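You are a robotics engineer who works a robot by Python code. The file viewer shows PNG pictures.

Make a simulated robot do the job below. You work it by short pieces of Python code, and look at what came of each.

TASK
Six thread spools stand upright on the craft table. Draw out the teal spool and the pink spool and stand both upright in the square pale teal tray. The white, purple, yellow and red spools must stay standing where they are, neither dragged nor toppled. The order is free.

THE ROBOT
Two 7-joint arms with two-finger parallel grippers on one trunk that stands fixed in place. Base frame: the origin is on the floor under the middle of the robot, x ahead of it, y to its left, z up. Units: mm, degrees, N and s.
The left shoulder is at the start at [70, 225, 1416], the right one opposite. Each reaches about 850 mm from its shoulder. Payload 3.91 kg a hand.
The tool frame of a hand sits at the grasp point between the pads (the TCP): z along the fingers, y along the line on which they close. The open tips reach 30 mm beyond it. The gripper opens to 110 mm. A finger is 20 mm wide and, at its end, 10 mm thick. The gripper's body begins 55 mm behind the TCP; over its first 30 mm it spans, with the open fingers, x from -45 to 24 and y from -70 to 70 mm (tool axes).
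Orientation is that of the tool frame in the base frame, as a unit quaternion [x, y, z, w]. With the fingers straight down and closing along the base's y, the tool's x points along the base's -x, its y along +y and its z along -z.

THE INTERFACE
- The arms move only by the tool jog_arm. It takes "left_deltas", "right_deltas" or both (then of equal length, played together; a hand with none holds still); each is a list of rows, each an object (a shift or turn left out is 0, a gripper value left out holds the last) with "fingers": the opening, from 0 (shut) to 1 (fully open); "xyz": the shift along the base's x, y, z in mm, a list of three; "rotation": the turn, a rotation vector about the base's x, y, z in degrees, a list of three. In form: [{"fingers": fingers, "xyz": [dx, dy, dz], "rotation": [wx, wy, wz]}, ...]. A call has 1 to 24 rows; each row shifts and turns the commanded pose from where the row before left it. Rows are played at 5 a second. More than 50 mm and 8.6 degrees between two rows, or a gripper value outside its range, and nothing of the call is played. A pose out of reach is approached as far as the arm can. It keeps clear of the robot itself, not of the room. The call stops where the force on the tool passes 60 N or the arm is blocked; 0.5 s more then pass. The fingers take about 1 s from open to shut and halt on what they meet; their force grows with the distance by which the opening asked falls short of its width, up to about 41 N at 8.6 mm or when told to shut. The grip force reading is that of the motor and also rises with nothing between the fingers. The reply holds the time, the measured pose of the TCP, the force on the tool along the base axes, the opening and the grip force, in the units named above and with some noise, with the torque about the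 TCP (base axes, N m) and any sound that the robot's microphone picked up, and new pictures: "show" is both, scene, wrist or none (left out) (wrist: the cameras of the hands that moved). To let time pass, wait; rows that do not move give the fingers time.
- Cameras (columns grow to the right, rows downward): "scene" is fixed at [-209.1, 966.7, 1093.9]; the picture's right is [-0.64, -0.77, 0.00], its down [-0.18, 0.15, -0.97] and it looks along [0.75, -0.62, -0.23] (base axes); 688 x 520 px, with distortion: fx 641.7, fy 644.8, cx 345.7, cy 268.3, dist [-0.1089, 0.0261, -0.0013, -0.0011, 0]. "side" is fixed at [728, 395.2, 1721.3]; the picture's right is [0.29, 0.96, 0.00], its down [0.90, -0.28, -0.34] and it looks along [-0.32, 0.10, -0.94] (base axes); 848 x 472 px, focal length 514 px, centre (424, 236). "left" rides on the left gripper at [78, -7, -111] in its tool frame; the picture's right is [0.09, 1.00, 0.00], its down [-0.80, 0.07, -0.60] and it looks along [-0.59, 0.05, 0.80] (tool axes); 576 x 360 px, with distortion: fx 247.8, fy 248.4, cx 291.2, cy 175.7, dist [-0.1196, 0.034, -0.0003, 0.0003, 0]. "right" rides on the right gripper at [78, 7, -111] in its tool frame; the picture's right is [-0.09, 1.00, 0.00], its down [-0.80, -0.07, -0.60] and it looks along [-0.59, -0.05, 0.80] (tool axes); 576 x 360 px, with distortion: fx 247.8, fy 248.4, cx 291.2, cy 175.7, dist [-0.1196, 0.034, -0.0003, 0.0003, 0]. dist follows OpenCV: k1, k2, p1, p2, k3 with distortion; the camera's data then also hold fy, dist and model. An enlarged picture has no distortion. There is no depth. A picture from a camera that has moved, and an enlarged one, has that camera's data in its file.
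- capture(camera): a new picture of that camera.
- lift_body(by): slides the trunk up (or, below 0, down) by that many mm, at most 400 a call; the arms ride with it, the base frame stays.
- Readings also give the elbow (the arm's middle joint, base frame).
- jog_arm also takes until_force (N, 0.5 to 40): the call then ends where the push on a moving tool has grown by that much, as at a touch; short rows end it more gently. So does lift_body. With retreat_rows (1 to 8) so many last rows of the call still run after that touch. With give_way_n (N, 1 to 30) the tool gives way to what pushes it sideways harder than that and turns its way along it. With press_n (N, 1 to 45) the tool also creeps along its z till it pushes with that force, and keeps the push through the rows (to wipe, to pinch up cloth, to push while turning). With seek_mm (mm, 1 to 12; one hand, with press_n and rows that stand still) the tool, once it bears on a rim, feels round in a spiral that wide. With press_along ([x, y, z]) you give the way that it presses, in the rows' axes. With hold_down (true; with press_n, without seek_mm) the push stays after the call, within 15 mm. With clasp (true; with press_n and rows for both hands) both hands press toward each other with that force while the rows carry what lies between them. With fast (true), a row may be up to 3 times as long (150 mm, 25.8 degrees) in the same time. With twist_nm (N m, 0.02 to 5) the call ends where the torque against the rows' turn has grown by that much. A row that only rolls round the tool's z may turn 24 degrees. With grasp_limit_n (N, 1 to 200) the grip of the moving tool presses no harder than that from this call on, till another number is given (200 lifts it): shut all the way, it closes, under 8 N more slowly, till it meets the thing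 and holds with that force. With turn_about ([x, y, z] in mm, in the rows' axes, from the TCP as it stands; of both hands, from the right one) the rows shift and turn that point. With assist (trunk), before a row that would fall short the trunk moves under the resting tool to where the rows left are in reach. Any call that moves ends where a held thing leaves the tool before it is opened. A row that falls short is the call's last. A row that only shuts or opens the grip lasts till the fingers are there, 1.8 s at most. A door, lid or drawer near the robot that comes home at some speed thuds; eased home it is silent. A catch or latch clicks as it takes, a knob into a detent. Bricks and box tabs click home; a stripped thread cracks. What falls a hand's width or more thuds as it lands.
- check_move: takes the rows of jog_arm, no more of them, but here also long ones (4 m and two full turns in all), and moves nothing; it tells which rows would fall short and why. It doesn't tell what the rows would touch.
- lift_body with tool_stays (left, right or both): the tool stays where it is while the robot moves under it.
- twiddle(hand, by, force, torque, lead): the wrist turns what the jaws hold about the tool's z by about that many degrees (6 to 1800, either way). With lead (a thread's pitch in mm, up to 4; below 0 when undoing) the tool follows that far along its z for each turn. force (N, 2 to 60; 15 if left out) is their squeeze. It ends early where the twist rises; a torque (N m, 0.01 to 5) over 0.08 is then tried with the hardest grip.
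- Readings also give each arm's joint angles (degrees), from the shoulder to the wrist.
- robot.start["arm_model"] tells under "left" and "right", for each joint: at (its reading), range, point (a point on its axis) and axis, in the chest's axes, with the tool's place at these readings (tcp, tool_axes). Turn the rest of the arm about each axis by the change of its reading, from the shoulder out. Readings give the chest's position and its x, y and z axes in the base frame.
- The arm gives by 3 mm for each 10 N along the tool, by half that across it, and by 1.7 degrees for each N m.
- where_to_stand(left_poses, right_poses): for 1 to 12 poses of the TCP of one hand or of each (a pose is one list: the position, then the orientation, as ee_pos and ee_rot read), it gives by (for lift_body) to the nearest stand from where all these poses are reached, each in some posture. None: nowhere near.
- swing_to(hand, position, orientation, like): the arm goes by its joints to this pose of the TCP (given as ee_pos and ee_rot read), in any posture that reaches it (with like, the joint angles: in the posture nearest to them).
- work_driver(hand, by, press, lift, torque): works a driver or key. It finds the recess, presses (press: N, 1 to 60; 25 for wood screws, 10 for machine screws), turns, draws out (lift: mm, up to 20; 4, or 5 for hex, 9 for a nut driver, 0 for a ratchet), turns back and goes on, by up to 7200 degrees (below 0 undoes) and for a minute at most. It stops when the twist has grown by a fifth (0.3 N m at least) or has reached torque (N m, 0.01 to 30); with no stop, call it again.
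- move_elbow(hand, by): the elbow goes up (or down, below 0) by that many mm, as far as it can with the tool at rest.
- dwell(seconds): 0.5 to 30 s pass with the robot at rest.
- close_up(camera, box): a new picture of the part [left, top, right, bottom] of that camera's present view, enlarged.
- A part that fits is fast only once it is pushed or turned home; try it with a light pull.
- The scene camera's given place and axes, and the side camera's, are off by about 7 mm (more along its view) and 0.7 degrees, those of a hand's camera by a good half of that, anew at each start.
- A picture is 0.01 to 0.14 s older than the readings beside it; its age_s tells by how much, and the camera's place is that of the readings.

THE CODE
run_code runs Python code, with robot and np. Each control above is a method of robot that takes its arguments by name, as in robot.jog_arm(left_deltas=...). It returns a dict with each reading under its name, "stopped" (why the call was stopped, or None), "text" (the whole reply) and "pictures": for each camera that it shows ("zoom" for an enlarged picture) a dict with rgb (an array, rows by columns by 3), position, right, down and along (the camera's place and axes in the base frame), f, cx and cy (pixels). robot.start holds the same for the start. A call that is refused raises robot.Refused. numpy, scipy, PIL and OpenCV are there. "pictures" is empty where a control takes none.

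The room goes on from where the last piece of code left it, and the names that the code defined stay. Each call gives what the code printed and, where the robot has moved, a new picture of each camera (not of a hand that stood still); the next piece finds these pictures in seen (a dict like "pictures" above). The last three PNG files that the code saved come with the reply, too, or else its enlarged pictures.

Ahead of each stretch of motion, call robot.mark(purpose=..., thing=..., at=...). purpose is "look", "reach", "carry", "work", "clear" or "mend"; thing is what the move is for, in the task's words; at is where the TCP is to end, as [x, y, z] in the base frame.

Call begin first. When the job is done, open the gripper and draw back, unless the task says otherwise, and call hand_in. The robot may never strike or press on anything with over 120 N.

Request:
begin()

```text
The code runs in /workdir/runs/start0.
t: 0.0
left_ee_pos: [189.9, 588.7, 1046.3]
left_ee_rot: [0.0, 1.0, -0.001, -0.001]
left_wrist_force: [-0.3, -0.2, 0.4]
left_moment: [-0.02, 0.02, -0.04]
left_gripper_width: 110.3
left_finger_force: 0.1
left_joint angles: [18.7, 119.1, -74.6, 107.4, -32.9, 13.1, 90.4]
left_elbow: [32.9, 494.8, 1540.7]
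right_ee_pos: [442.4, 36.0, 1068.3]
right_ee_rot: [0.0, 1.0, -0.002, 0.0]
right_wrist_force: [0.2, -0.6, -0.1]
right_moment: [0.0, 0.03, -0.03]
right_gripper_width: 110.1
right_finger_force: 0.1
right_joint angles: [17.8, -6.8, -39.5, 94.8, 15.7, -113.5, 25.1]
right_elbow: [172.7, -177.2, 1138.9]
trunk travel left (down, up): [-911.0, 29.0]
chest position: [3.1, 4.4, 1416.2]
chest axes: [[1.0, 0.0004, -0.0024], [-0.0004, 1.0, -0.0027], [0.0024, 0.0027, 1.0]]
at 0 s; pictures: scene, right, left, side
```

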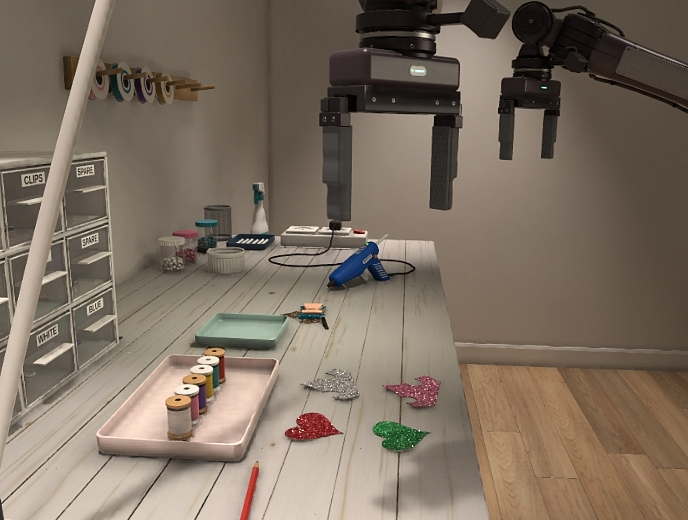

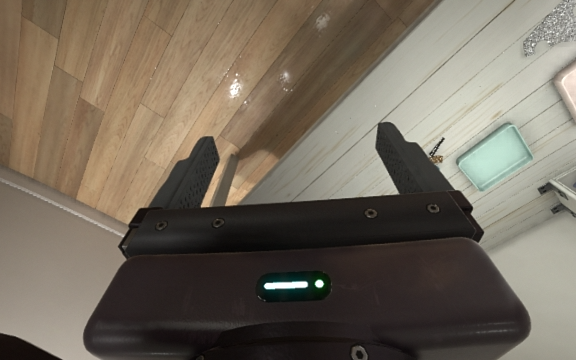

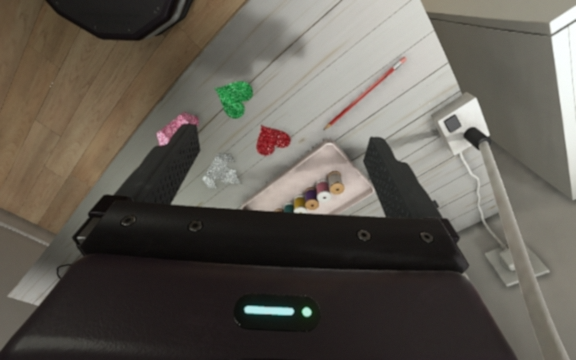

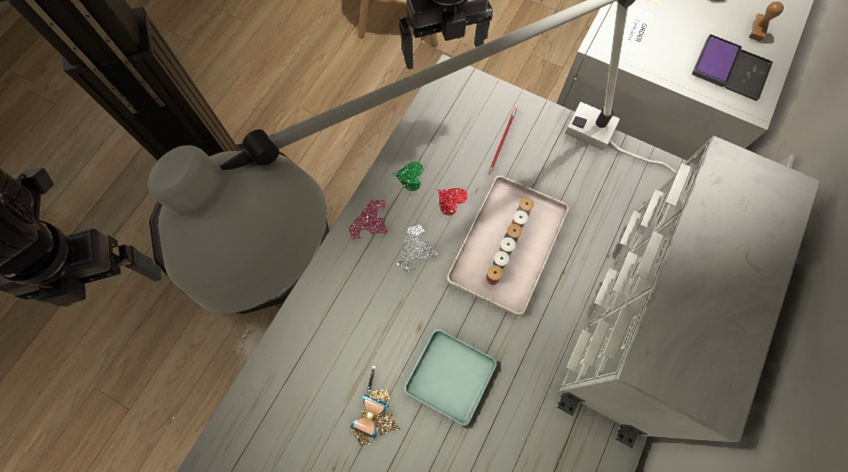

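```python
from PIL import Image
import cv2, json
S=robot.start
print(S.keys())
for k,p in S['pictures'].items():
    print(k,{a:(b if a!='rgb' else b.shape) for a,b in p.items()})
print(S['arm_model'])
z1=robot.close_up(camera='scene',box=[140,330,260,450])
z2=robot.close_up(camera='side',box=[440,170,580,320])
z3=robot.close_up(camera='left',box=[250,130,380,220])
for z in (z1,z2,z3):
    p=z['pictures']['zoom'];print({a:(b if a!='rgb' else b.shape) for a,b in p.items()})
```

```text
dict_keys(['stopped', 'text', 't', 'left_ee_pos', 'left_ee_rot', 'left_wrist_force', 'left_moment', 'left_gripper_width', 'left_finger_force', 'left_joint angles', 'left_elbow', 'right_ee_pos', 'right_ee_rot', 'right_wrist_force', 'right_moment', 'right_gripper_width', 'right_finger_force', 'right_joint angles', 'right_elbow', 'trunk travel left (down, up)', 'chest position', 'chest axes', 'pictures', 'arm_model'])
scene {'position': array([-209.1,  966.7, 1093.9]), 'right': array([-0.6381, -0.77  ,  0.    ]), 'down': array([-0.1756,  0.1455, -0.9736]), 'along': array([ 0.7497, -0.6213, -0.2281]), 'f': 641.7, 'cx': 345.7, 'cy': 268.3, 'fy': 644.8, 'dist': array([-0.1089,  0.0261, -0.0013, -0.0011,  0.    ]), 'model': 'radial', 'age_s': 0.075, 'rgb': (520, 688, 3)}
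right {'position': array([ 363.7,   42.1, 1177.3]), 'right': array([0.087 , 0.9962, 0.    ]), 'down': array([ 0.8024, -0.0701,  0.5926]), 'along': array([ 0.5903, -0.0515, -0.8055]), 'f': 247.8, 'cx': 291.2, 'cy': 175.7, 'fy': 248.4, 'dist': array([-0.1196,  0.034 , -0.0003,  0.0003,  0.    ]), 'model': 'radial', 'age_s': 0.103, 'rgb': (360, 576, 3)}
left {'position': array([ 114.3,  582.7, 1160.4]), 'right': array([-0.0883,  0.9961, -0.0017]), 'down': array([0.8018, 0.072 , 0.5932]), 'along': array([ 0.5911,  0.051 , -0.805 ]), 'f': 247.8, 'cx': 291.2, 'cy': 175.7, 'fy': 248.4, 'dist': array([-0.1196,  0.034 , -0.0003,  0.0003,  0.    ]), 'model': 'radial', 'age_s': 0.085, 'rgb': (360, 576, 3)}
side {'position': array([ 728. ,  395.2, 1721.3]), 'right': array([0.2925, 0.9563, 0.    ]), 'down': array([ 0.8996, -0.2752, -0.3392]), 'along': array([-0.3243,  0.0992, -0.9407]), 'f': 514.2, 'cx': 424.0, 'cy': 236.0, 'age_s': 0.098, 'rgb': (472, 848, 3)}
{'left': {'at': [18.72, 119.13, -74.57, 107.36, -32.86, 13.09, 90.41], 'range': [[-66.0, 170.0], [-23.0, 147.0], [-147.0, 147.0], [2.0, 144.0], [-84.0, 84.0], [-115.0, 115.0], [-172.0, 172.0]], 'point': [[66.7, 151.2, 0.8], [66.7, 221.2, 1.0], [52.5, 299.7, 42.6], [29.9, 492.3, 125.7], [185.9, 565.7, -102.1], [186.3, 583.0, -175.1], [186.5, 583.2, -230.1]], 'axis': [[0.0, -1.0, -0.0027], [0.9463, -0.0009, 0.3231], [0.1573, -0.8722, -0.4631], [-0.8371, 0.131, -0.5311], [-0.0062, -0.9731, -0.2302], [-1.0, 0.0072, -0.0036], [-0.0036, -0.0039, 1.0]], 'slides': [False, False, False, False, False, False, False], 'tcp': [187.0, 583.7, -365.1], 'tool_axes': [[-1.0, 0.0, -0.0036], [0.0, 1.0, 0.0039], [0.0036, 0.0039, -1.0]]}, 'right': {'at': [17.75, -6.77, -39.48, 94.82, 15.69, -113.45, 25.1], 'range': [[-66.0, 170.0], [-23.0, 147.0],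 [-147.0, 147.0], [2.0, 144.0], [-84.0, 84.0], [-115.0, 115.0], [-172.0, 172.0]], 'point': [[66.7, -158.8, -0.1], [66.7, -228.8, -0.3], [94.1, -218.0, -85.3], [172.4, -180.1, -277.5], [374.4, -0.4, -185.1], [436.6, 28.6, -154.9], [436.8, 28.9, -209.9]], 'axis': [[0.0, -1.0, -0.0027], [-0.9517, 0.0008, -0.3071], [0.305, 0.1205, -0.9447], [0.633, -0.7668, 0.1066], [0.3637, 0.173, -0.9153], [0.4247, -0.9054, -0.0024], [0.0037, 0.0044, -1.0]], 'slides': [False, False, False, False, False, False, False], 'tcp': [437.3, 29.5, -344.9], 'tool_axes': [[-1.0, -0.0004, -0.0037], [-0.0004, 1.0, 0.0044], [0.0037, 0.0044, -1.0]]}}
{'position': array([-209.1,  966.7, 1093.9]), 'right': array([-0.6381, -0.77  ,  0.    ]), 'down': array([-0.1756,  0.1455, -0.9736]), 'along': array([ 0.7497, -0.6213, -0.2281]), 'f': 2690.4, 'cx': 963.6, 'cy': -258.3, 'age_s': 0.075, 'rgb': (516, 688, 3)}
{'position': array([ 728. ,  395.2, 1721.3]), 'right': array([0.2925, 0.9563, 0.    ]), 'down': array([ 0.8996, -0.2752, -0.3392]), 'along': array([-0.3243,  0.0992, -0.9407]), 'f': 1618.1, 'cx': 153.4, 'cy': 207.7, 'age_s': 0.098, 'rgb': (472, 848, 3)}
{'position': array([ 114.3,  582.7, 1160.4]), 'right': array([-0.0883,  0.9961, -0.0017]), 'down': array([0.8018, 0.072 , 0.5932]), 'along': array([ 0.5911,  0.051 , -0.805 ]), 'f': 971.1, 'cx': 191.8, 'cy': 181.8, 'age_s': 0.085, 'rgb': (358, 576, 3)}
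at 0 s; pictures: 002_zoom.png, 003_zoom.png, 004_zoom.png
```

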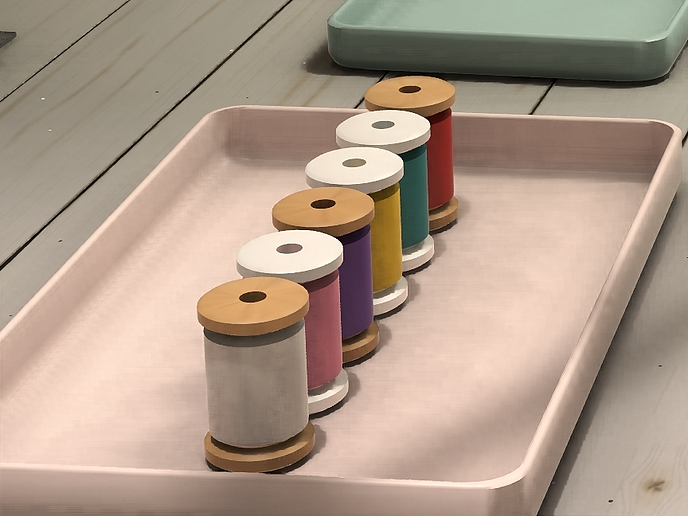

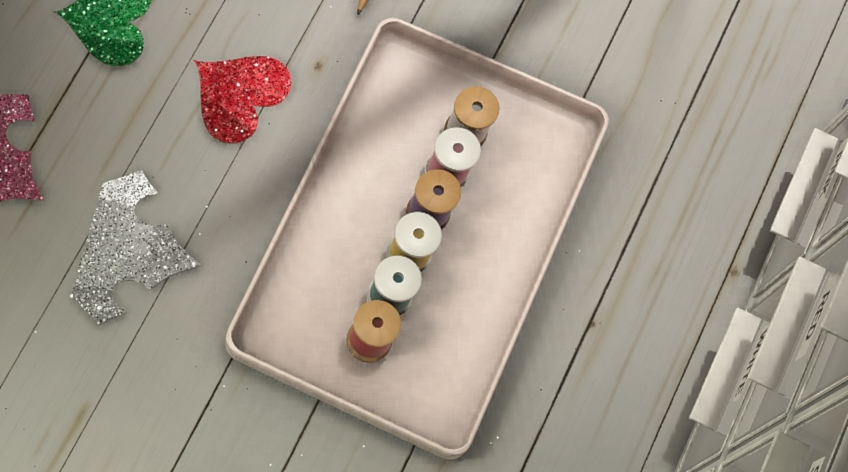

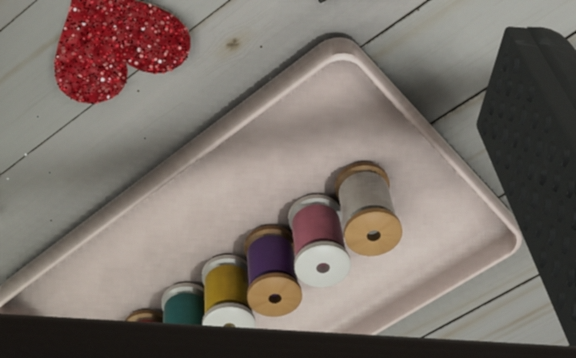

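```python
def ray(p,uv):
    f=p['f'];fy=p.get('fy',f)
    if 'dist' in p:
        K=np.array([[f,0,p['cx']],[0,fy,p['cy']],[0,0,1]])
        x,y=cv2.undistortPoints(np.array([[uv]],float),K,np.array(p['dist']))[0,0]
    else:
        x=(uv[0]-p['cx'])/f;y=(uv[1]-p['cy'])/fy
    d=x*np.array(p['right'])+y*np.array(p['down'])+np.array(p['along'])
    return np.array(p['position'],float),d/np.linalg.norm(d)
def tri(*rs):
    A=np.zeros((3,3));b=np.zeros(3)
    for o,d in rs:
        M=np.eye(3)-np.outer(d,d);A+=M;b+=M@o
    x=np.linalg.solve(A,b)
    return x,[round(float(np.linalg.norm(np.cross(x-o,d))),1) for o,d in rs]
def atz(p,uv,z):
    o,d=ray(p,uv);return o+d*(z-o[2])/d[2]
def proj(p,X):
    v=np.array(X,float)-p['position']
    x,y,z=v@p['right'],v@p['down'],v@p['along']
    x/=z;y/=z
    if 'dist' in p:
        k1,k2,p1,p2,k3=p['dist'];r2=x*x+y*y;k=1+k1*r2+k2*r2*r2+k3*r2**3
        x,y=x*k+2*p1*x*y+p2*(r2+2*x*x),y*k+p1*(r2+2*y*y)+2*p2*x*y
    return np.array([p['cx']+p['f']*x,p['cy']+p.get('fy',p['f'])*y])
np.set_printoptions(precision=1,suppress=True)
Z1,Z2,Z3=[z['pictures']['zoom'] for z in (z1,z2,z3)]
names=['white','pink','purple','yellow','teal','red']
a=[(252.5,297),(289,248.5),(323,204),(354.5,162.5),(383,124.5),(410,89.5)]
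b=[(477,106.5),(458,148),(438.5,190.5),(418.5,233.5),(398,277.5),(377.5,322)]
c=[(373.5,235.5),(323,267.5),(274.5,298.5)]
for i,n in enumerate(names):
    print(n,tri(ray(Z1,a[i]),ray(Z2,b[i])))
    if i<3: print('   ',tri(ray(Z1,a[i]),ray(Z2,b[i]),ray(Z3,c[i])), tri(ray(Z1,a[i]),ray(Z3,c[i])), tri(ray(Z2,b[i]),ray(Z3,c[i])))
z4=robot.close_up(camera='scene',box=[180,290,310,370])
z5=robot.close_up(camera='side',box=[380,315,520,440])
P=S['pictures']
Image.fromarray(P['right']['rgb']).resize((1152,720)).save('r.png')
```

```text
white (array([403. , 701.2, 797.4]), [3.3, 3.3])
    (array([404.5, 699.2, 797.3]), [2.4, 4.9, 3.2]) (array([406.6, 696.5, 794.9]), [0.5, 0.5]) (array([405.2, 699.8, 798.6]), [3.9, 3.9])
pink (array([425.5, 680.2, 797.2]), [3.4, 3.4])
    (array([426.9, 678.2, 797.3]), [2.5, 4.8, 3.1]) (array([429.1, 675.4, 794.9]), [0.7, 0.7]) (array([427.6, 678.8, 798.8]), [3.8, 3.8])
purple (array([448. , 659.1, 796.9]), [3.4, 3.4])
    (array([449.5, 657.1, 797.3]), [2.7, 4.8, 3.1]) (array([452.2, 654.1, 794.7]), [0.9, 0.9]) (array([450.2, 657.6, 799.1]), [3.7, 3.7])
yellow (array([470.4, 637.9, 796.7]), [3.4, 3.4])
teal (array([492.9, 616.7, 796.4]), [3.3, 3.3])
red (array([515.2, 595.7, 796.1]), [3.4, 3.4])
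at 0 s; pictures: r.png
```

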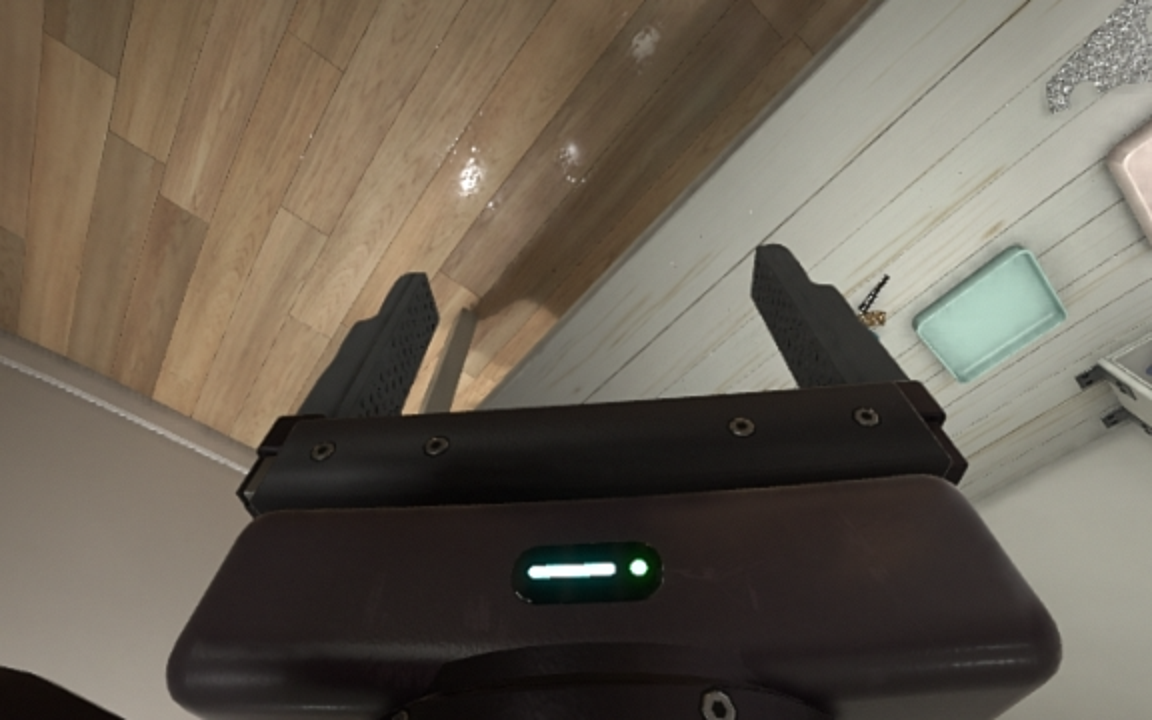

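```python
Z4,Z5=z4['pictures']['zoom'],z5['pictures']['zoom']
Z6=robot.close_up(camera='right',box=[440,60,576,200])['pictures']['zoom']
for n,p in (('a',Z4),('b',Z5),('c',Z6)): Image.fromarray(p['rgb']).save(n+'.png')
```

```text
at 0 s; pictures: a.png, b.png, c.png
```

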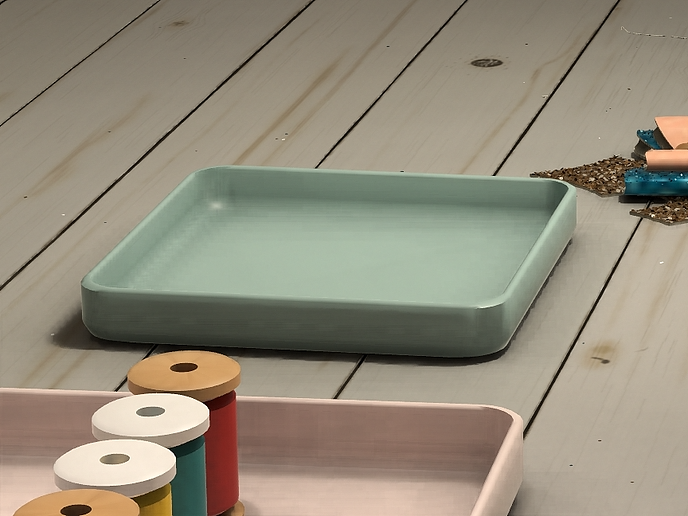

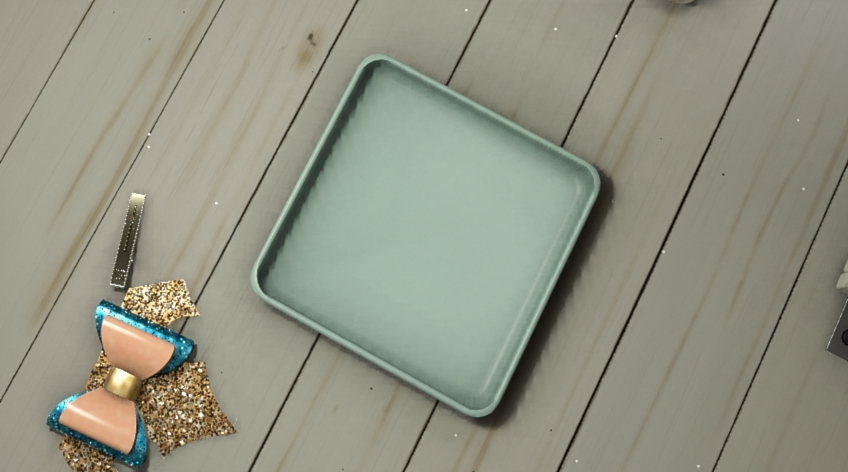

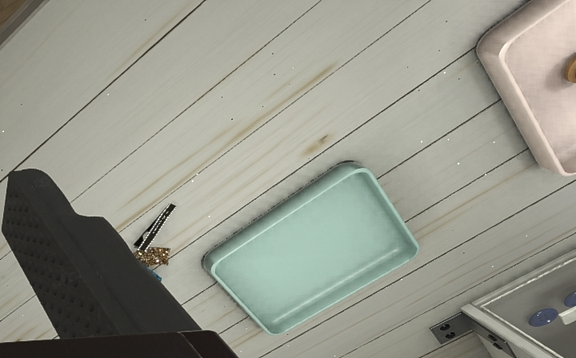

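```python
# tray rim corners (rounded corner mid-points)
sc=[(497,303),(85,286),(207,168),(570,182)]
sd=[(373,57),(597,171),(487,414),(254,287)]
rt=[(364,168),(419,251),(275,335),(211,268)]
C=[]
for i in range(4):
    r=tri(ray(Z4,sc[i]),ray(Z5,sd[i]),ray(Z6,rt[i]));C.append(r[0]);print(r,tri(ray(Z4,sc[i]),ray(Z5,sd[i])))
C=np.array(C);print(C.mean(0))
print('knot',tri(ray(Z4,(601,360)),ray(Z5,(311,39)),ray(Z6,(324,139))))
# spool size
wt=np.array([404.5,699.2,797.3])
dep=(wt-Z1['position'])@Z1['along'];print('flange dia',(309-197)*dep/Z1['f'],'thread',(306-205)*dep/Z1['f'])
dep=(wt-Z2['position'])@Z2['along'];print('flange dia',(499-454)*dep/Z2['f'])
o,d=ray(Z1,a[0]);w=o+d*np.linalg.norm(wt-o)
for h in (40,42,44,46,48,50): print(h,proj(Z1,w-[0,0,h]))
# lamp
Ps,Pd,Pl=P['scene'],P['side'],P['left']
print('lamp base',tri(ray(Pd,(603,121)),ray(Pl,(475,137))))
print('cab top near corner',tri(ray(Pd,(618,378)),ray(Ps,(106,153))))
print('cab bottom corner',atz(Pd,(562,390),765),atz(Ps,(118,338),765))
Image.fromarray(P['side']['rgb']).resize((1696,944),Image.LANCZOS).save('a.png')
Image.fromarray(P['scene']['rgb']).resize((1376,1040),Image.LANCZOS).save('b.png')
Image.fromarray(P['left']['rgb']).resize((1152,720),Image.LANCZOS).save('c.png')
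```

```text
(array([581.7, 459.5, 763.4]), [3.5, 4.6, 2.1]) (array([580.4, 460.8, 764.8]), [3.8, 3.8])
(array([666.7, 546.4, 763.7]), [2.7, 4.5, 3.9]) (array([665.2, 548.1, 767. ]), [2.5, 2.5])
(array([753.9, 460.1, 763. ]), [3.5, 5.1, 2.7]) (array([753. , 461.4, 765.4]), [3.9, 3.9])
(array([668.5, 373.2, 762.1]), [3.2, 4.4, 2.0]) (array([667.3, 374.7, 763.5]), [3.6, 3.6])
[667.7 459.8 763.1]
knot (array([562.5, 434.5, 745.5]), [2.2, 3.8, 2.7])
flange dia 28.8853815640797 thread 26.04842444617901
flange dia 27.929274612199496
40 [261.8 438.7]
42 [262.3 445.7]
44 [262.7 452.7]
46 [263.2 459.7]
48 [263.6 466.7]
50 [264.1 473.6]
lamp base (array([273.1, 924.3, 790. ]), [2.3, 2.3])
cab top near corner (array([ 748.7,  639.8, 1047.9]), [5.4, 5.4])
cab bottom corner [749.7 646.1 765. ] [733.3 644.5 765. ]
at 0 s; pictures: a.png, b.png, c.png
```

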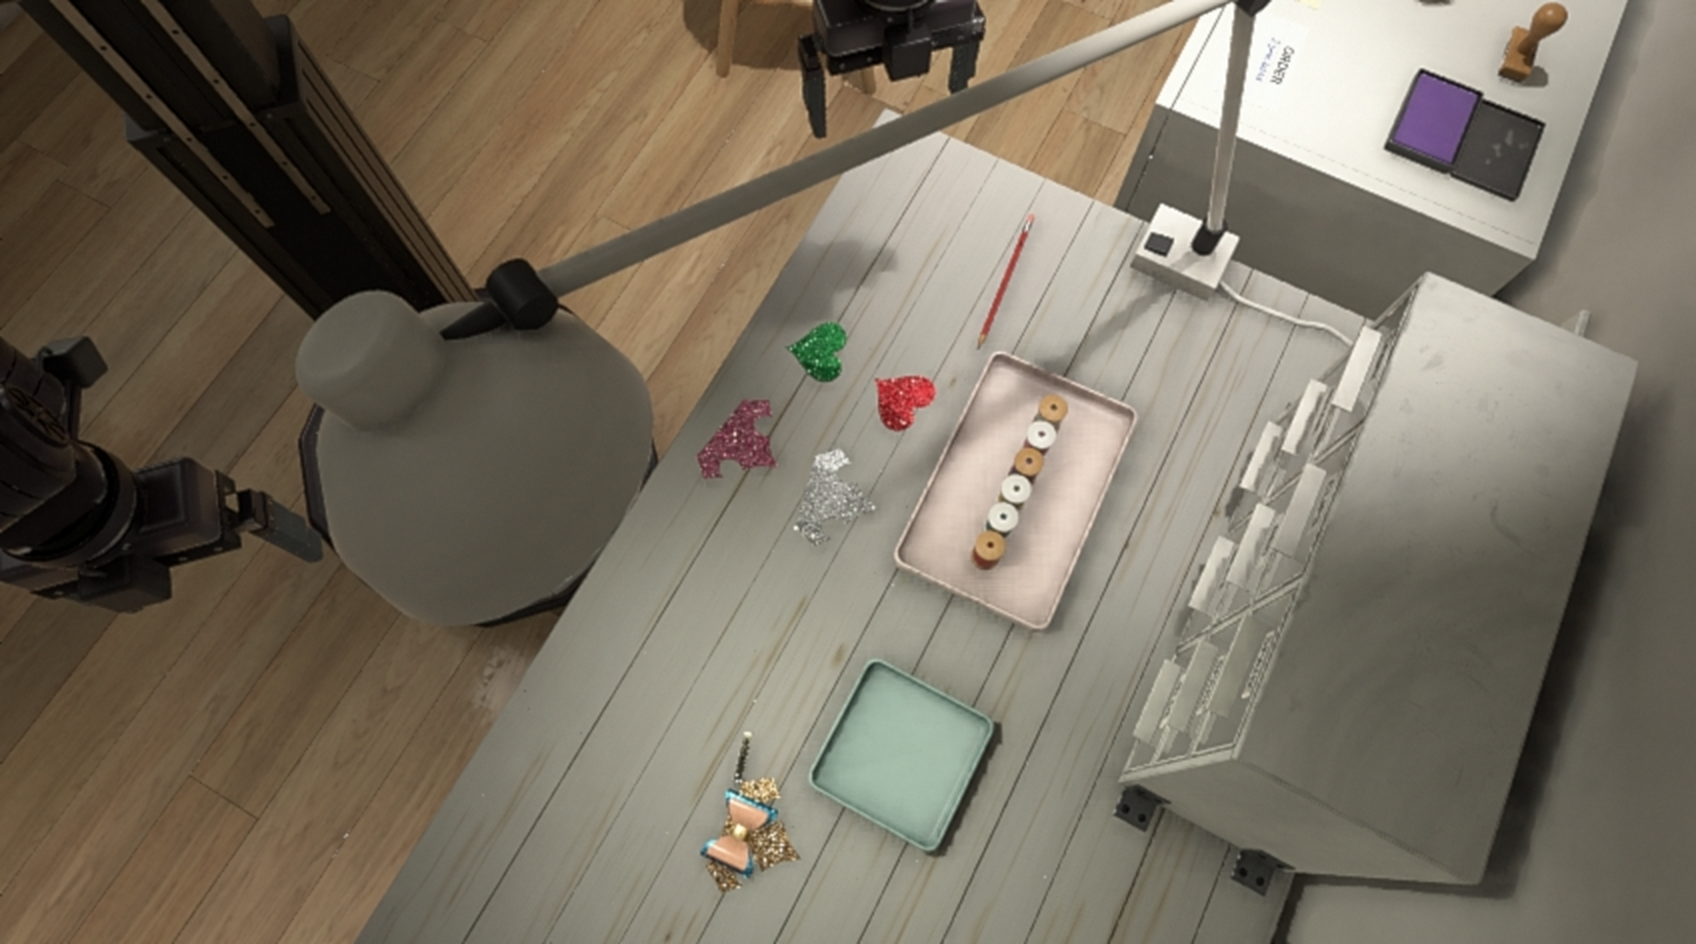

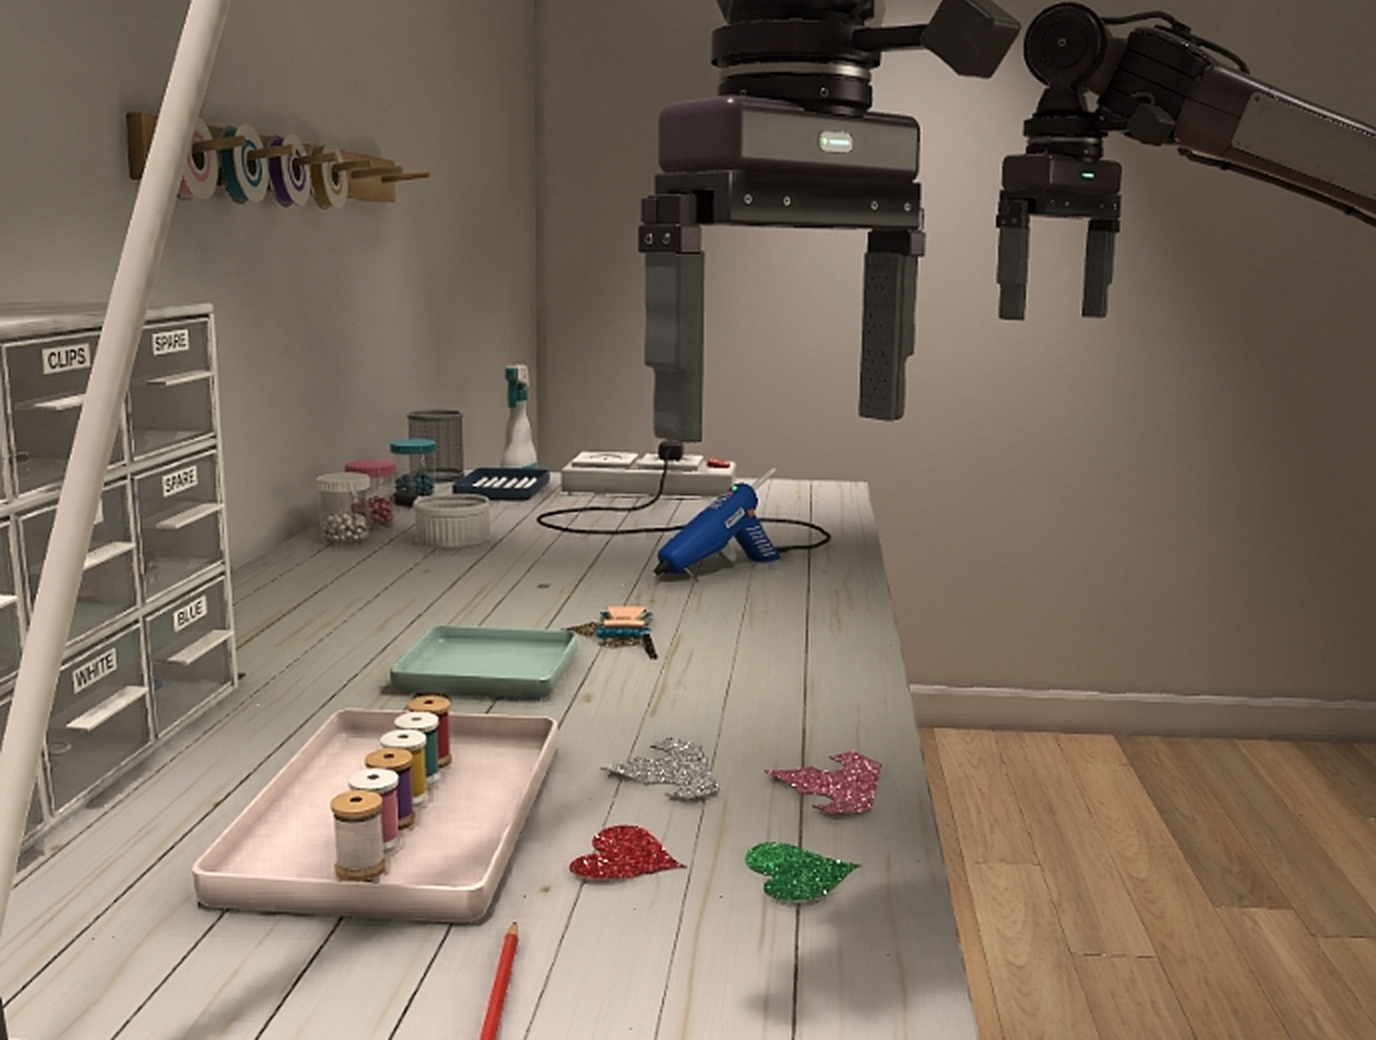

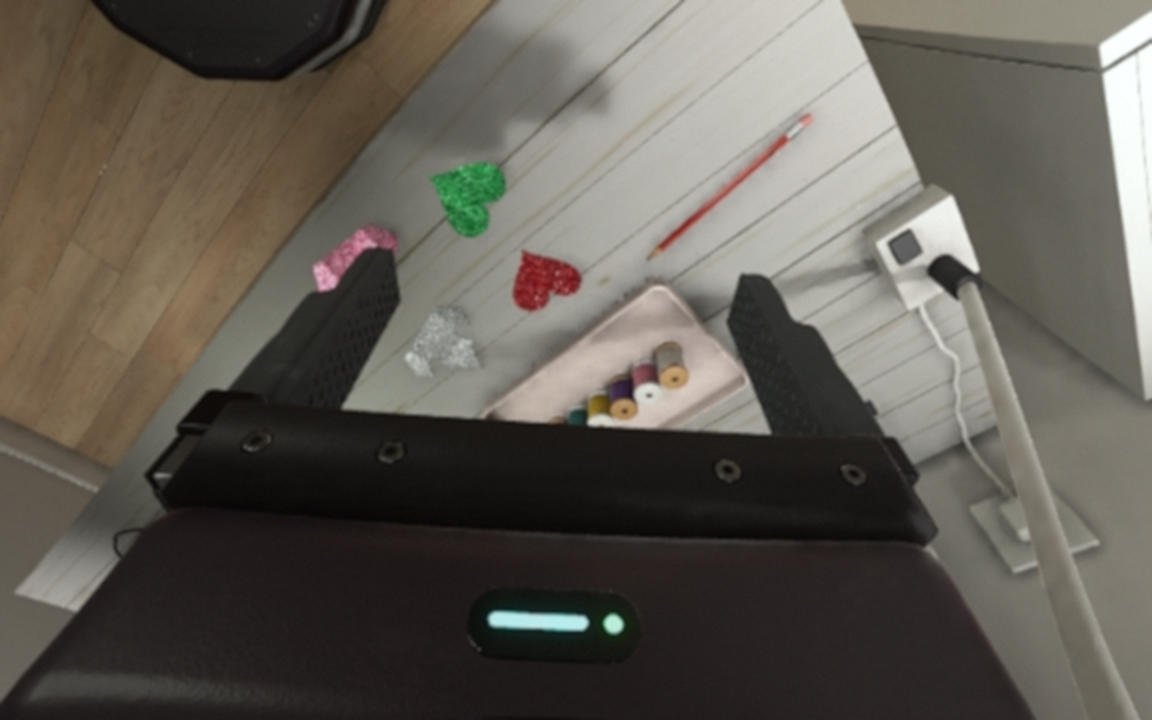

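```python
def plane(p,u1,u2):
    o,d1=ray(p,u1);_,d2=ray(p,u2);n=np.cross(d1,d2);n/=np.linalg.norm(n);return n,n@o
pl=[plane(Ps,(102,0),(10,375)),plane(Pd,(607,110),(622,8)),plane(Pl,(484,145),(558,358))]
N=np.array([q[0] for q in pl]);D=np.array([q[1] for q in pl])
u,s,vt=np.linalg.svd(N);dirn=vt[-1]*np.sign(vt[-1][2]);print(s*100,dirn*100)
base=np.array([273.1,924.3,790]);print(N@base-D)
J,e=tri((base,dirn),ray(Pd,(624,-3)));print('joint',J,e)
hd=dirn[:2]/np.linalg.norm(dirn[:2]);n=np.array([-hd[1],hd[0],0])
for nm,uv in (('headjoint',(261,147)),('cap',(182,172)),('shade',(243,232)),('mid',(440,72))):
    o,d=ray(Pd,uv);t=(n@(base-o))/(n@d);print(nm,o+t*d,t, [ (o+tt*d).round() for tt in (300,400,500)])
zz=robot.close_up(camera='side',box=[220,90,360,170])['pictures']['zoom'];print(zz['f'],zz['cx'],zz['cy']);ZA=zz
zz=robot.close_up(camera='side',box=[520,0,660,80])['pictures']['zoom'];print(zz['f'],zz['cx'],zz['cy']);ZB=zz
```

```text
[150.1  86.3   0.6] [ 13.8 -35.   92.7]
[-2.6 -6.1  6.8]
joint [ 342.4  757.2 1242.5] [4.2, 4.2]
headjoint [ 505.5  334.5 1378.7] 412.9514207462648 [array([ 566.,  351., 1472.]), array([ 513.,  336., 1389.]), array([ 459.,  322., 1307.])]
cap [ 525.6  283.6 1404.5] 392.17550252886 [array([ 573.,  310., 1479.]), array([ 522.,  281., 1398.]), array([ 470.,  253., 1317.])]
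shade [ 525.   285.2 1282.7] 495.6482989496078 [array([ 605.,  329., 1456.]), array([ 564.,  306., 1367.]), array([ 523.,  284., 1279.])]
mid [ 440.9  498.5 1324.3] 500.69473943469234 [array([ 556.,  457., 1483.]), array([ 499.,  478., 1404.]), array([ 441.,  498., 1325.])]
3033.9 1214.6 861.4
3033.9 -555.4 1392.4
at 0 s; pictures: 008_zoom.png, 009_zoom.png
```

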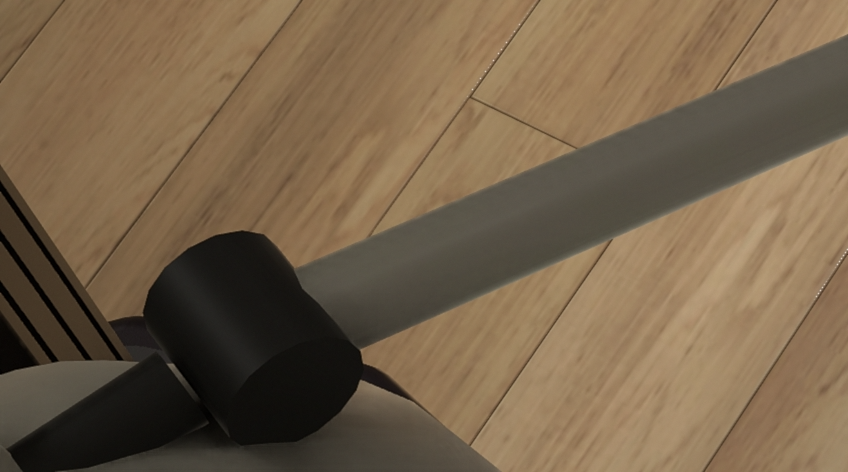

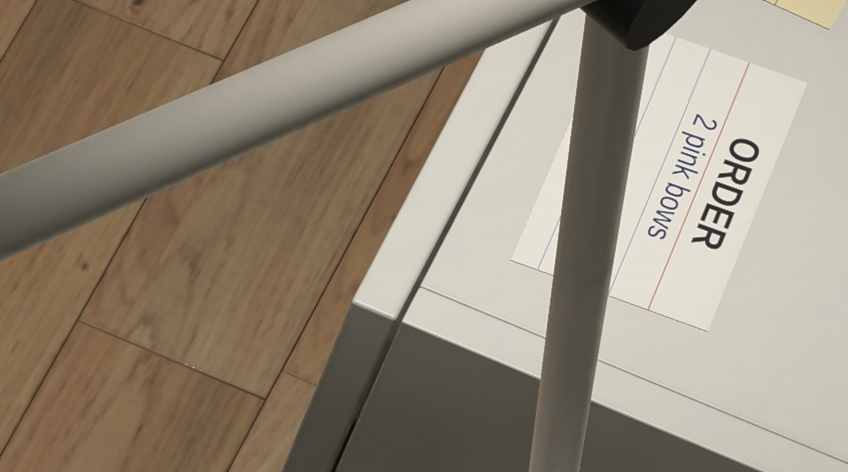

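```python
from scipy.spatial.transform import Rotation as R
R0=R.from_quat([0,1,0,0])
def ori(yaw): return R.from_euler('z',yaw,degrees=True)*R0
q=list(ori(-43.3).as_quat())
for poses in ([[427,678,790]],[[494,615,790]],[[685,443,790]],[[675,432,790]],[[640,466,790]],
   [[427,678,790],[494,615,790],[427,678,870],[675,432,790],[675,432,860],[640,466,790],[640,466,890]]):
    print(poses,robot.where_to_stand(left_poses=[p+q for p in poses])['text'])
print('table edge',atz(Pd,(328,228),746),atz(Pd,(180,470),746),atz(Pd,(443,56),746))
AM=S['arm_model']['left']
def fk(qd,chest):
    T=np.eye(4);pts=[]
    for i in range(7):
        p=np.array(AM['point'][i]);ax=np.array(AM['axis'][i]);ax=ax/np.linalg.norm(ax)
        pts.append(T[:3,:3]@p+T[:3,3])
        M=np.eye(4);M[:3,:3]=R.from_rotvec(ax*np.radians(qd[i]-AM['at'][i])).as_matrix();M[:3,3]=p-M[:3,:3]@p
        T=T@M
    pts.append(T[:3,:3]@np.array(AM['tcp'])+T[:3,3])
    return np.array(pts)+chest,T[:3,:3]@np.array(AM['tool_axes']).T
print(fk(S['left_joint angles'],np.array(S['chest position'])))
```

```text
[[427, 678, 790]] by: -400.0
[[494, 615, 790]] by: -400.0
[[685, 443, 790]] by: None
[[675, 432, 790]] by: None
[[640, 466, 790]] by: -400.0
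[[427, 678, 790], [494, 615, 790], [427, 678, 870], [675, 432, 790], [675, 432, 860], [640, 466, 790], [640, 466, 890]] by: None
table edge [318.3 316.9 746. ] [680.2 -32.1 746. ] [-17.6 669.1 746. ]
(array([[  69.8,  155.6, 1417. ],
       [  69.8,  225.6, 1417.2],
       [  55.6,  304.1, 1458.8],
       [  33.1,  496.8, 1541.8],
       [ 188.9,  569.9, 1313.7],
       [ 189.2,  587.1, 1240.7],
       [ 189.3,  587.2, 1185.7],
       [ 189.6,  587.5, 1050.7]]), array([[-1.,  0.,  0.],
       [ 0.,  1.,  0.],
       [-0.,  0., -1.]]))
at 0 s; pictures: scene, side
```

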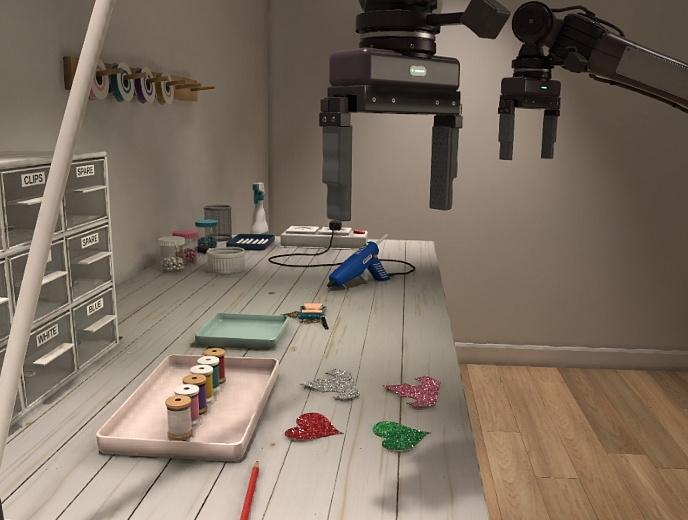

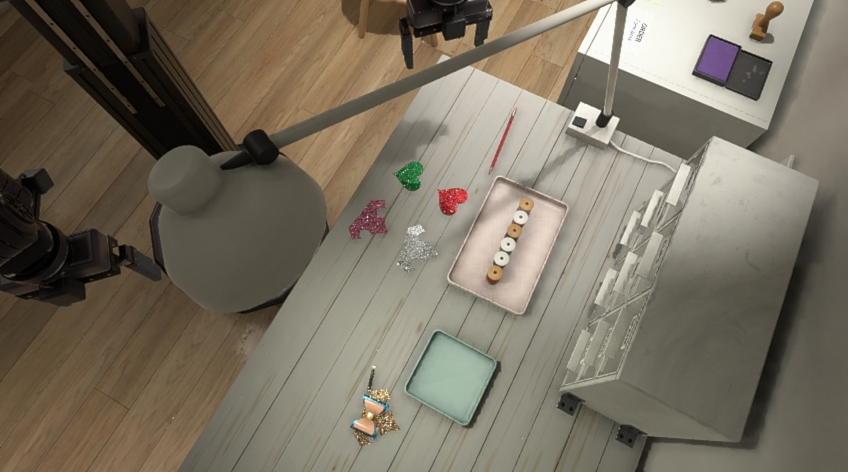

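```python
TC=np.array([667.7,459.8]);e1=np.array([0.712,-0.702]);e2=np.array([0.702,0.712])
def ori(yaw,tilt=0): # tilt>0: wrist leans toward tool +x (camera side)
    return R.from_euler('z',yaw,degrees=True)*R0*R.from_euler('y',-tilt,degrees=True)
print(ori(-43.3,15).as_matrix()*100)
for yaw,tilt in ((-43.3,0),(-43.3,12),(0,12)):
    print(yaw,tilt)
    for v in (25,0,-15,-25):
        row=[]
        for u in (-25,0,15,25):
            p=TC+u*e1+v*e2
            row.append(robot.where_to_stand(left_poses=[[p[0],p[1],z]+list(ori(yaw,tilt).as_quat()) for z in (790,860)])['by'])
        print(v,row)
```

```text
[[-70.3  68.6  18.8]
 [ 66.2  72.8 -17.8]
 [-25.9  -0.  -96.6]]
-43.3 0
25 [None, None, None, None]
0 [None, None, None, None]
-15 [-400.0, None, None, None]
-25 [-300.0, -400.0, -400.0, None]
-43.3 12
25 [None, None, None, None]
0 [-400.0, -400.0, None, None]
-15 [-400.0, -400.0, -400.0, -400.0]
-25 [-400.0, -400.0, -400.0, -400.0]
0 12
25 [-400.0, None, None, None]
0 [-400.0, -400.0, -400.0, -400.0]
-15 [-400.0, -400.0, -400.0, -400.0]
-25 [-400.0, -400.0, -400.0, -400.0]
at 0 s; pictures: scene, side
```

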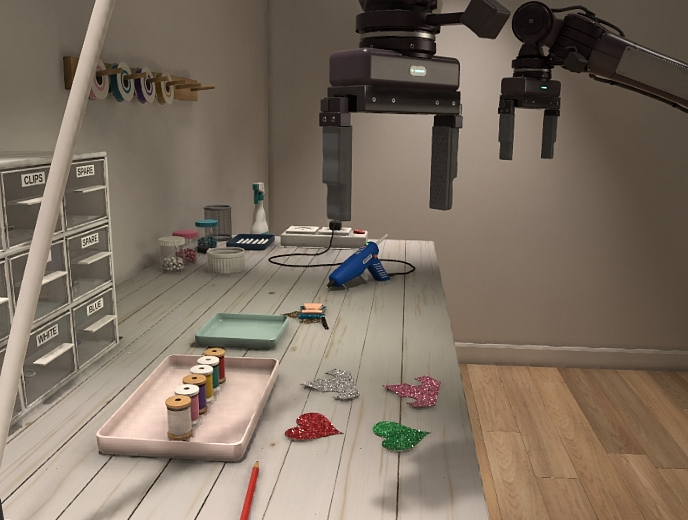

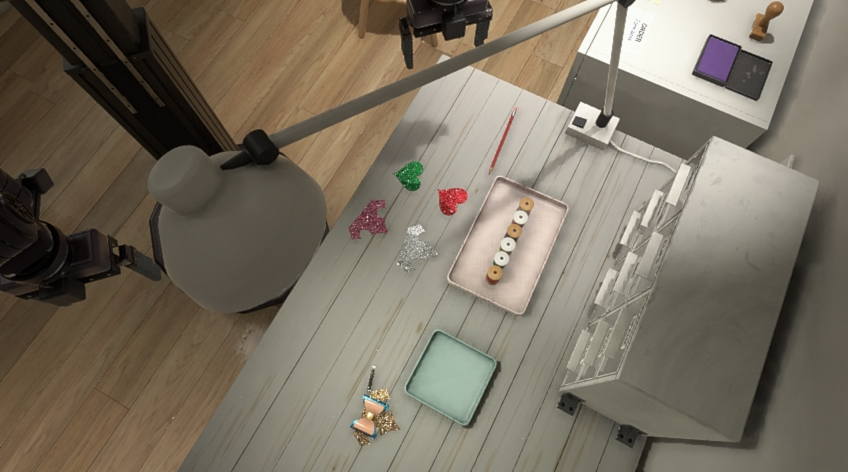

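```python
print('edge by right cam',[ (atz(P['right'],uv,746), round(atz(P['right'],uv,746)[:2]@np.array([.694,.72]))) for uv in ((252,198),(340,103),(435,5))])
lim=np.array(AM['range'])
lampsegs=[(base,J),(J,np.array([505.5,334.5,1378.7]))]
def segd(a,b,c,d):
    A=a+np.linspace(0,1,30)[:,None]*(b-a);B=c+np.linspace(0,1,50)[:,None]*(d-c)
    return np.linalg.norm(A[:,None]-B[None],axis=2).min()
def lampd(pts):
    d=min(segd(pts[i],pts[i+1],*s) for i in range(1,7) for s in lampsegs)
    sh=np.array([525,285,1320.]);d2=min(segd(pts[i],pts[i+1],sh,sh) for i in range(1,7))-100
    return round(d),round(d2)
def ik(q,chest,p,Rm):
    q=np.array(q,float)
    for it in range(30):
        pts,Rc=fk(q,chest)
        e=np.r_[(p-pts[-1])/300,R.from_matrix(Rm@Rc.T).as_rotvec()]
        if np.linalg.norm(e)<1e-3:break
        Jm=np.zeros((6,7))
        for j in range(7):
            q2=q.copy();q2[j]+=0.01;p2,R2=fk(q2,chest)
            Jm[:,j]=np.r_[(p2[-1]-pts[-1])/300,R.from_matrix(R2@Rc.T).as_rotvec()]/np.radians(0.01)
        q=np.clip(q+np.degrees(Jm.T@np.linalg.solve(Jm@Jm.T+1e-3*np.eye(6),e)),lim[:,0],lim[:,1])
    return q,np.linalg.norm(e)
def sim(way,q=None):
    q=S['left_joint angles'] if q is None else q
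    for w0,w1 in zip(way[:-1],way[1:]):
        md=(999,999)
        for s in np.linspace(0,1,7)[1:]:
            w=np.array(w0)*(1-s)+np.array(w1)*s;ch=np.array([3.1,4.4,w[5]])
            q,e=ik(q,ch,w[:3],ori(w[3],w[4]).as_matrix());pts=fk(q,ch)[0];md=tuple(np.minimum(md,lampd(pts)))
        print(w1,q,'err',round(e*300,1),'elbow',pts[3],'lamp',[int(m) for m in md])
sim([[190,589,1046,0,0,1416],[190,589,896,0,0,1266],[190,589,896,0,0,1066],[427,678,870,-43.3,15,1066],[427,678,788,-43.3,15,1066],[427,678,860,-43.3,15,1066],[676,437,840,-20,15,1066],[676,437,788,-20,15,1066],[494,615,860,-43.3,15,1066],[644,470,788,-35,15,1066]])
```

```text
edge by right cam [(array([735.8, -81.8, 746. ]), 452), (array([526. , 116.1, 746. ]), 449), (array([379. , 259.9, 746. ]), 450)]
[190, 589, 896, 0, 0, 1266] [ 18.5 118.2 -74.6 106.5 -32.9  13.1  90.2] err 0.1 elbow [  34.9  498.8 1387.6] lamp [208, 343]
[190, 589, 896, 0, 0, 1066] [ 22.  146.2 -60.4 114.5 -46.2  36.4  88.6] err 0.0 elbow [ -11.4  406.4 1293.1] lamp [240, 357]
[427, 678, 870, -43.3, 15, 1066] [-31.2 124.2 -20.7  60.8 -29.2  61.1  58.1] err 0.2 elbow [ 169.8  477.4 1197.3] lamp [130, 313]
[427, 678, 788, -43.3, 15, 1066] [-44.1 118.4 -12.5  58.8 -23.2  55.   60.3] err 0.0 elbow [ 180.3  491.2 1154.4] lamp [134, 317]
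[427, 678, 860, -43.3, 15, 1066] [-32.3 123.4 -20.   60.8 -28.7  60.2  58.2] err 0.2 elbow [ 170.5  479.6 1192.5] lamp [133, 316]
[676, 437, 840, -20, 15, 1066] [-66.  147.   23.1  49.2 -35.1  46.9 106.9] err 13.9 elbow [ 310.8  382.2 1155.3] lamp [179, 151]
[676, 437, 788, -20, 15, 1066] [-66.  147.   14.9  50.9 -18.7  45.4 119.2] err 54.8 elbow [ 309.8  384.5 1153.9] lamp [227, 153]
[494, 615, 860, -43.3, 15, 1066] [-38.8 132.2 -17.9  66.1 -11.1  57.7  80.5] err 0.0 elbow [ 207.5  451.8 1209.5] lamp [181, 179]
[644, 470, 788, -35, 15, 1066] [-66.  145.7   9.1  53.4 -11.4  49.5 105.6] err 17.7 elbow [ 305.5  392.1 1151.5] lamp [189, 184]
at 0 s; pictures: none, as the robot has not moved
```

```python
from scipy.optimize import least_squares
mid=lim.mean(1);half=(lim[:,1]-lim[:,0])/2
def ik2(q0,chest,p,Rm,w=0.02,ref=None):
    def f(q):
        pts,Rc=fk(q,chest)
        reg=w*((q-mid)/half)**3 if ref is None else w*(q-ref)/100
        return np.r_[(p-pts[-1])/100,3*R.from_matrix(Rm@Rc.T).as_rotvec(),reg]
    r=least_squares(f,np.clip(q0,lim[:,0]+.1,lim[:,1]-.1),bounds=(lim[:,0],lim[:,1]),max_nfev=60)
    return r.x,np.linalg.norm(r.fun[:6])*100
rng=np.random.default_rng(0)
ch=np.array([3.1,4.4,1066])
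for w in ([427,678,788,-43.3,15],[676,437,788,-20,15]):
    print(w);out=[]
    for k in range(14):
        q,e=ik2(mid+half*rng.uniform(-.8,.8,7),ch,np.array(w[:3]),ori(w[3],w[4]).as_matrix())
        if e<1: out.append(q)
    for q in sorted(out,key=lambda q:q[2]): print('  ',q,'elbow',fk(q,ch)[0][3],'margin',round((half-abs(q-mid)).min()))
```

```text
[427, 678, 788, -43.3, 15]
   [ 102.1   70.2 -123.9   36.3  -75.7   35.1   15.3] elbow [ 186.7  502.2 1081.6] margin 8
   [ 102.1   70.2 -123.9   36.3  -75.7   35.1   15.3] elbow [ 186.7  502.2 1081.6] margin 8
   [-44.3 117.9 -11.1  58.4 -25.5  54.7  58.4] elbow [ 179.3  492.2 1152.5] margin 22
   [-44.3 117.9 -11.1  58.4 -25.5  54.7  58.4] elbow [ 179.3  492.2 1152.5] margin 22
   [-44.3 117.9 -11.1  58.4 -25.5  54.7  58.4] elbow [ 179.3  492.2 1152.5] margin 22
   [  39.8   32.1   57.8   60.2  -12.2 -111.1  -92.5] elbow [235.3 399.6 886.1] margin 4
   [  39.8   32.1   57.8   60.2  -12.2 -111.1  -92.5] elbow [235.3 399.6 886.1] margin 4
   [118.9  50.7 139.9  51.   51.4  49.2 118.8] elbow [ 234.5  465.8 1141.5] margin 7
   [118.9  50.7 139.9  51.   51.4  49.2 118.8] elbow [ 234.5  465.8 1141.5] margin 7
[676, 437, 788, -20, 15]
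   [  94.3   33.  -119.8   30.2  -62.7   30.1   76.3] elbow [ 330.9  374.3 1077.6] margin 21
   [  94.3   33.  -119.8   30.2  -62.7   30.1   76.3] elbow [ 330.9  374.3 1077.6] margin 21
   [  94.3   33.  -119.8   30.1  -62.7   30.1   76.3] elbow [ 330.9  374.3 1077.5] margin 21
   [ 56.7  19.2  24.8  40.7 -47.8 -89.   -2.3] elbow [314.4 332.7 928.9] margin 26
   [ 56.7  19.2  24.8  40.7 -47.8 -89.   -2.3] elbow [314.4 332.7 928.9] margin 26
   [ 56.7  19.2  24.8  40.7 -47.8 -89.   -2.3] elbow [314.4 332.7 928.9] margin 26
   [  92.6   18.1  127.3   20.4   70.1   22.8 -155.4] elbow [ 350.3  333.9 1068.4] margin 14
at 0 s; pictures: none, as the robot has not moved
```

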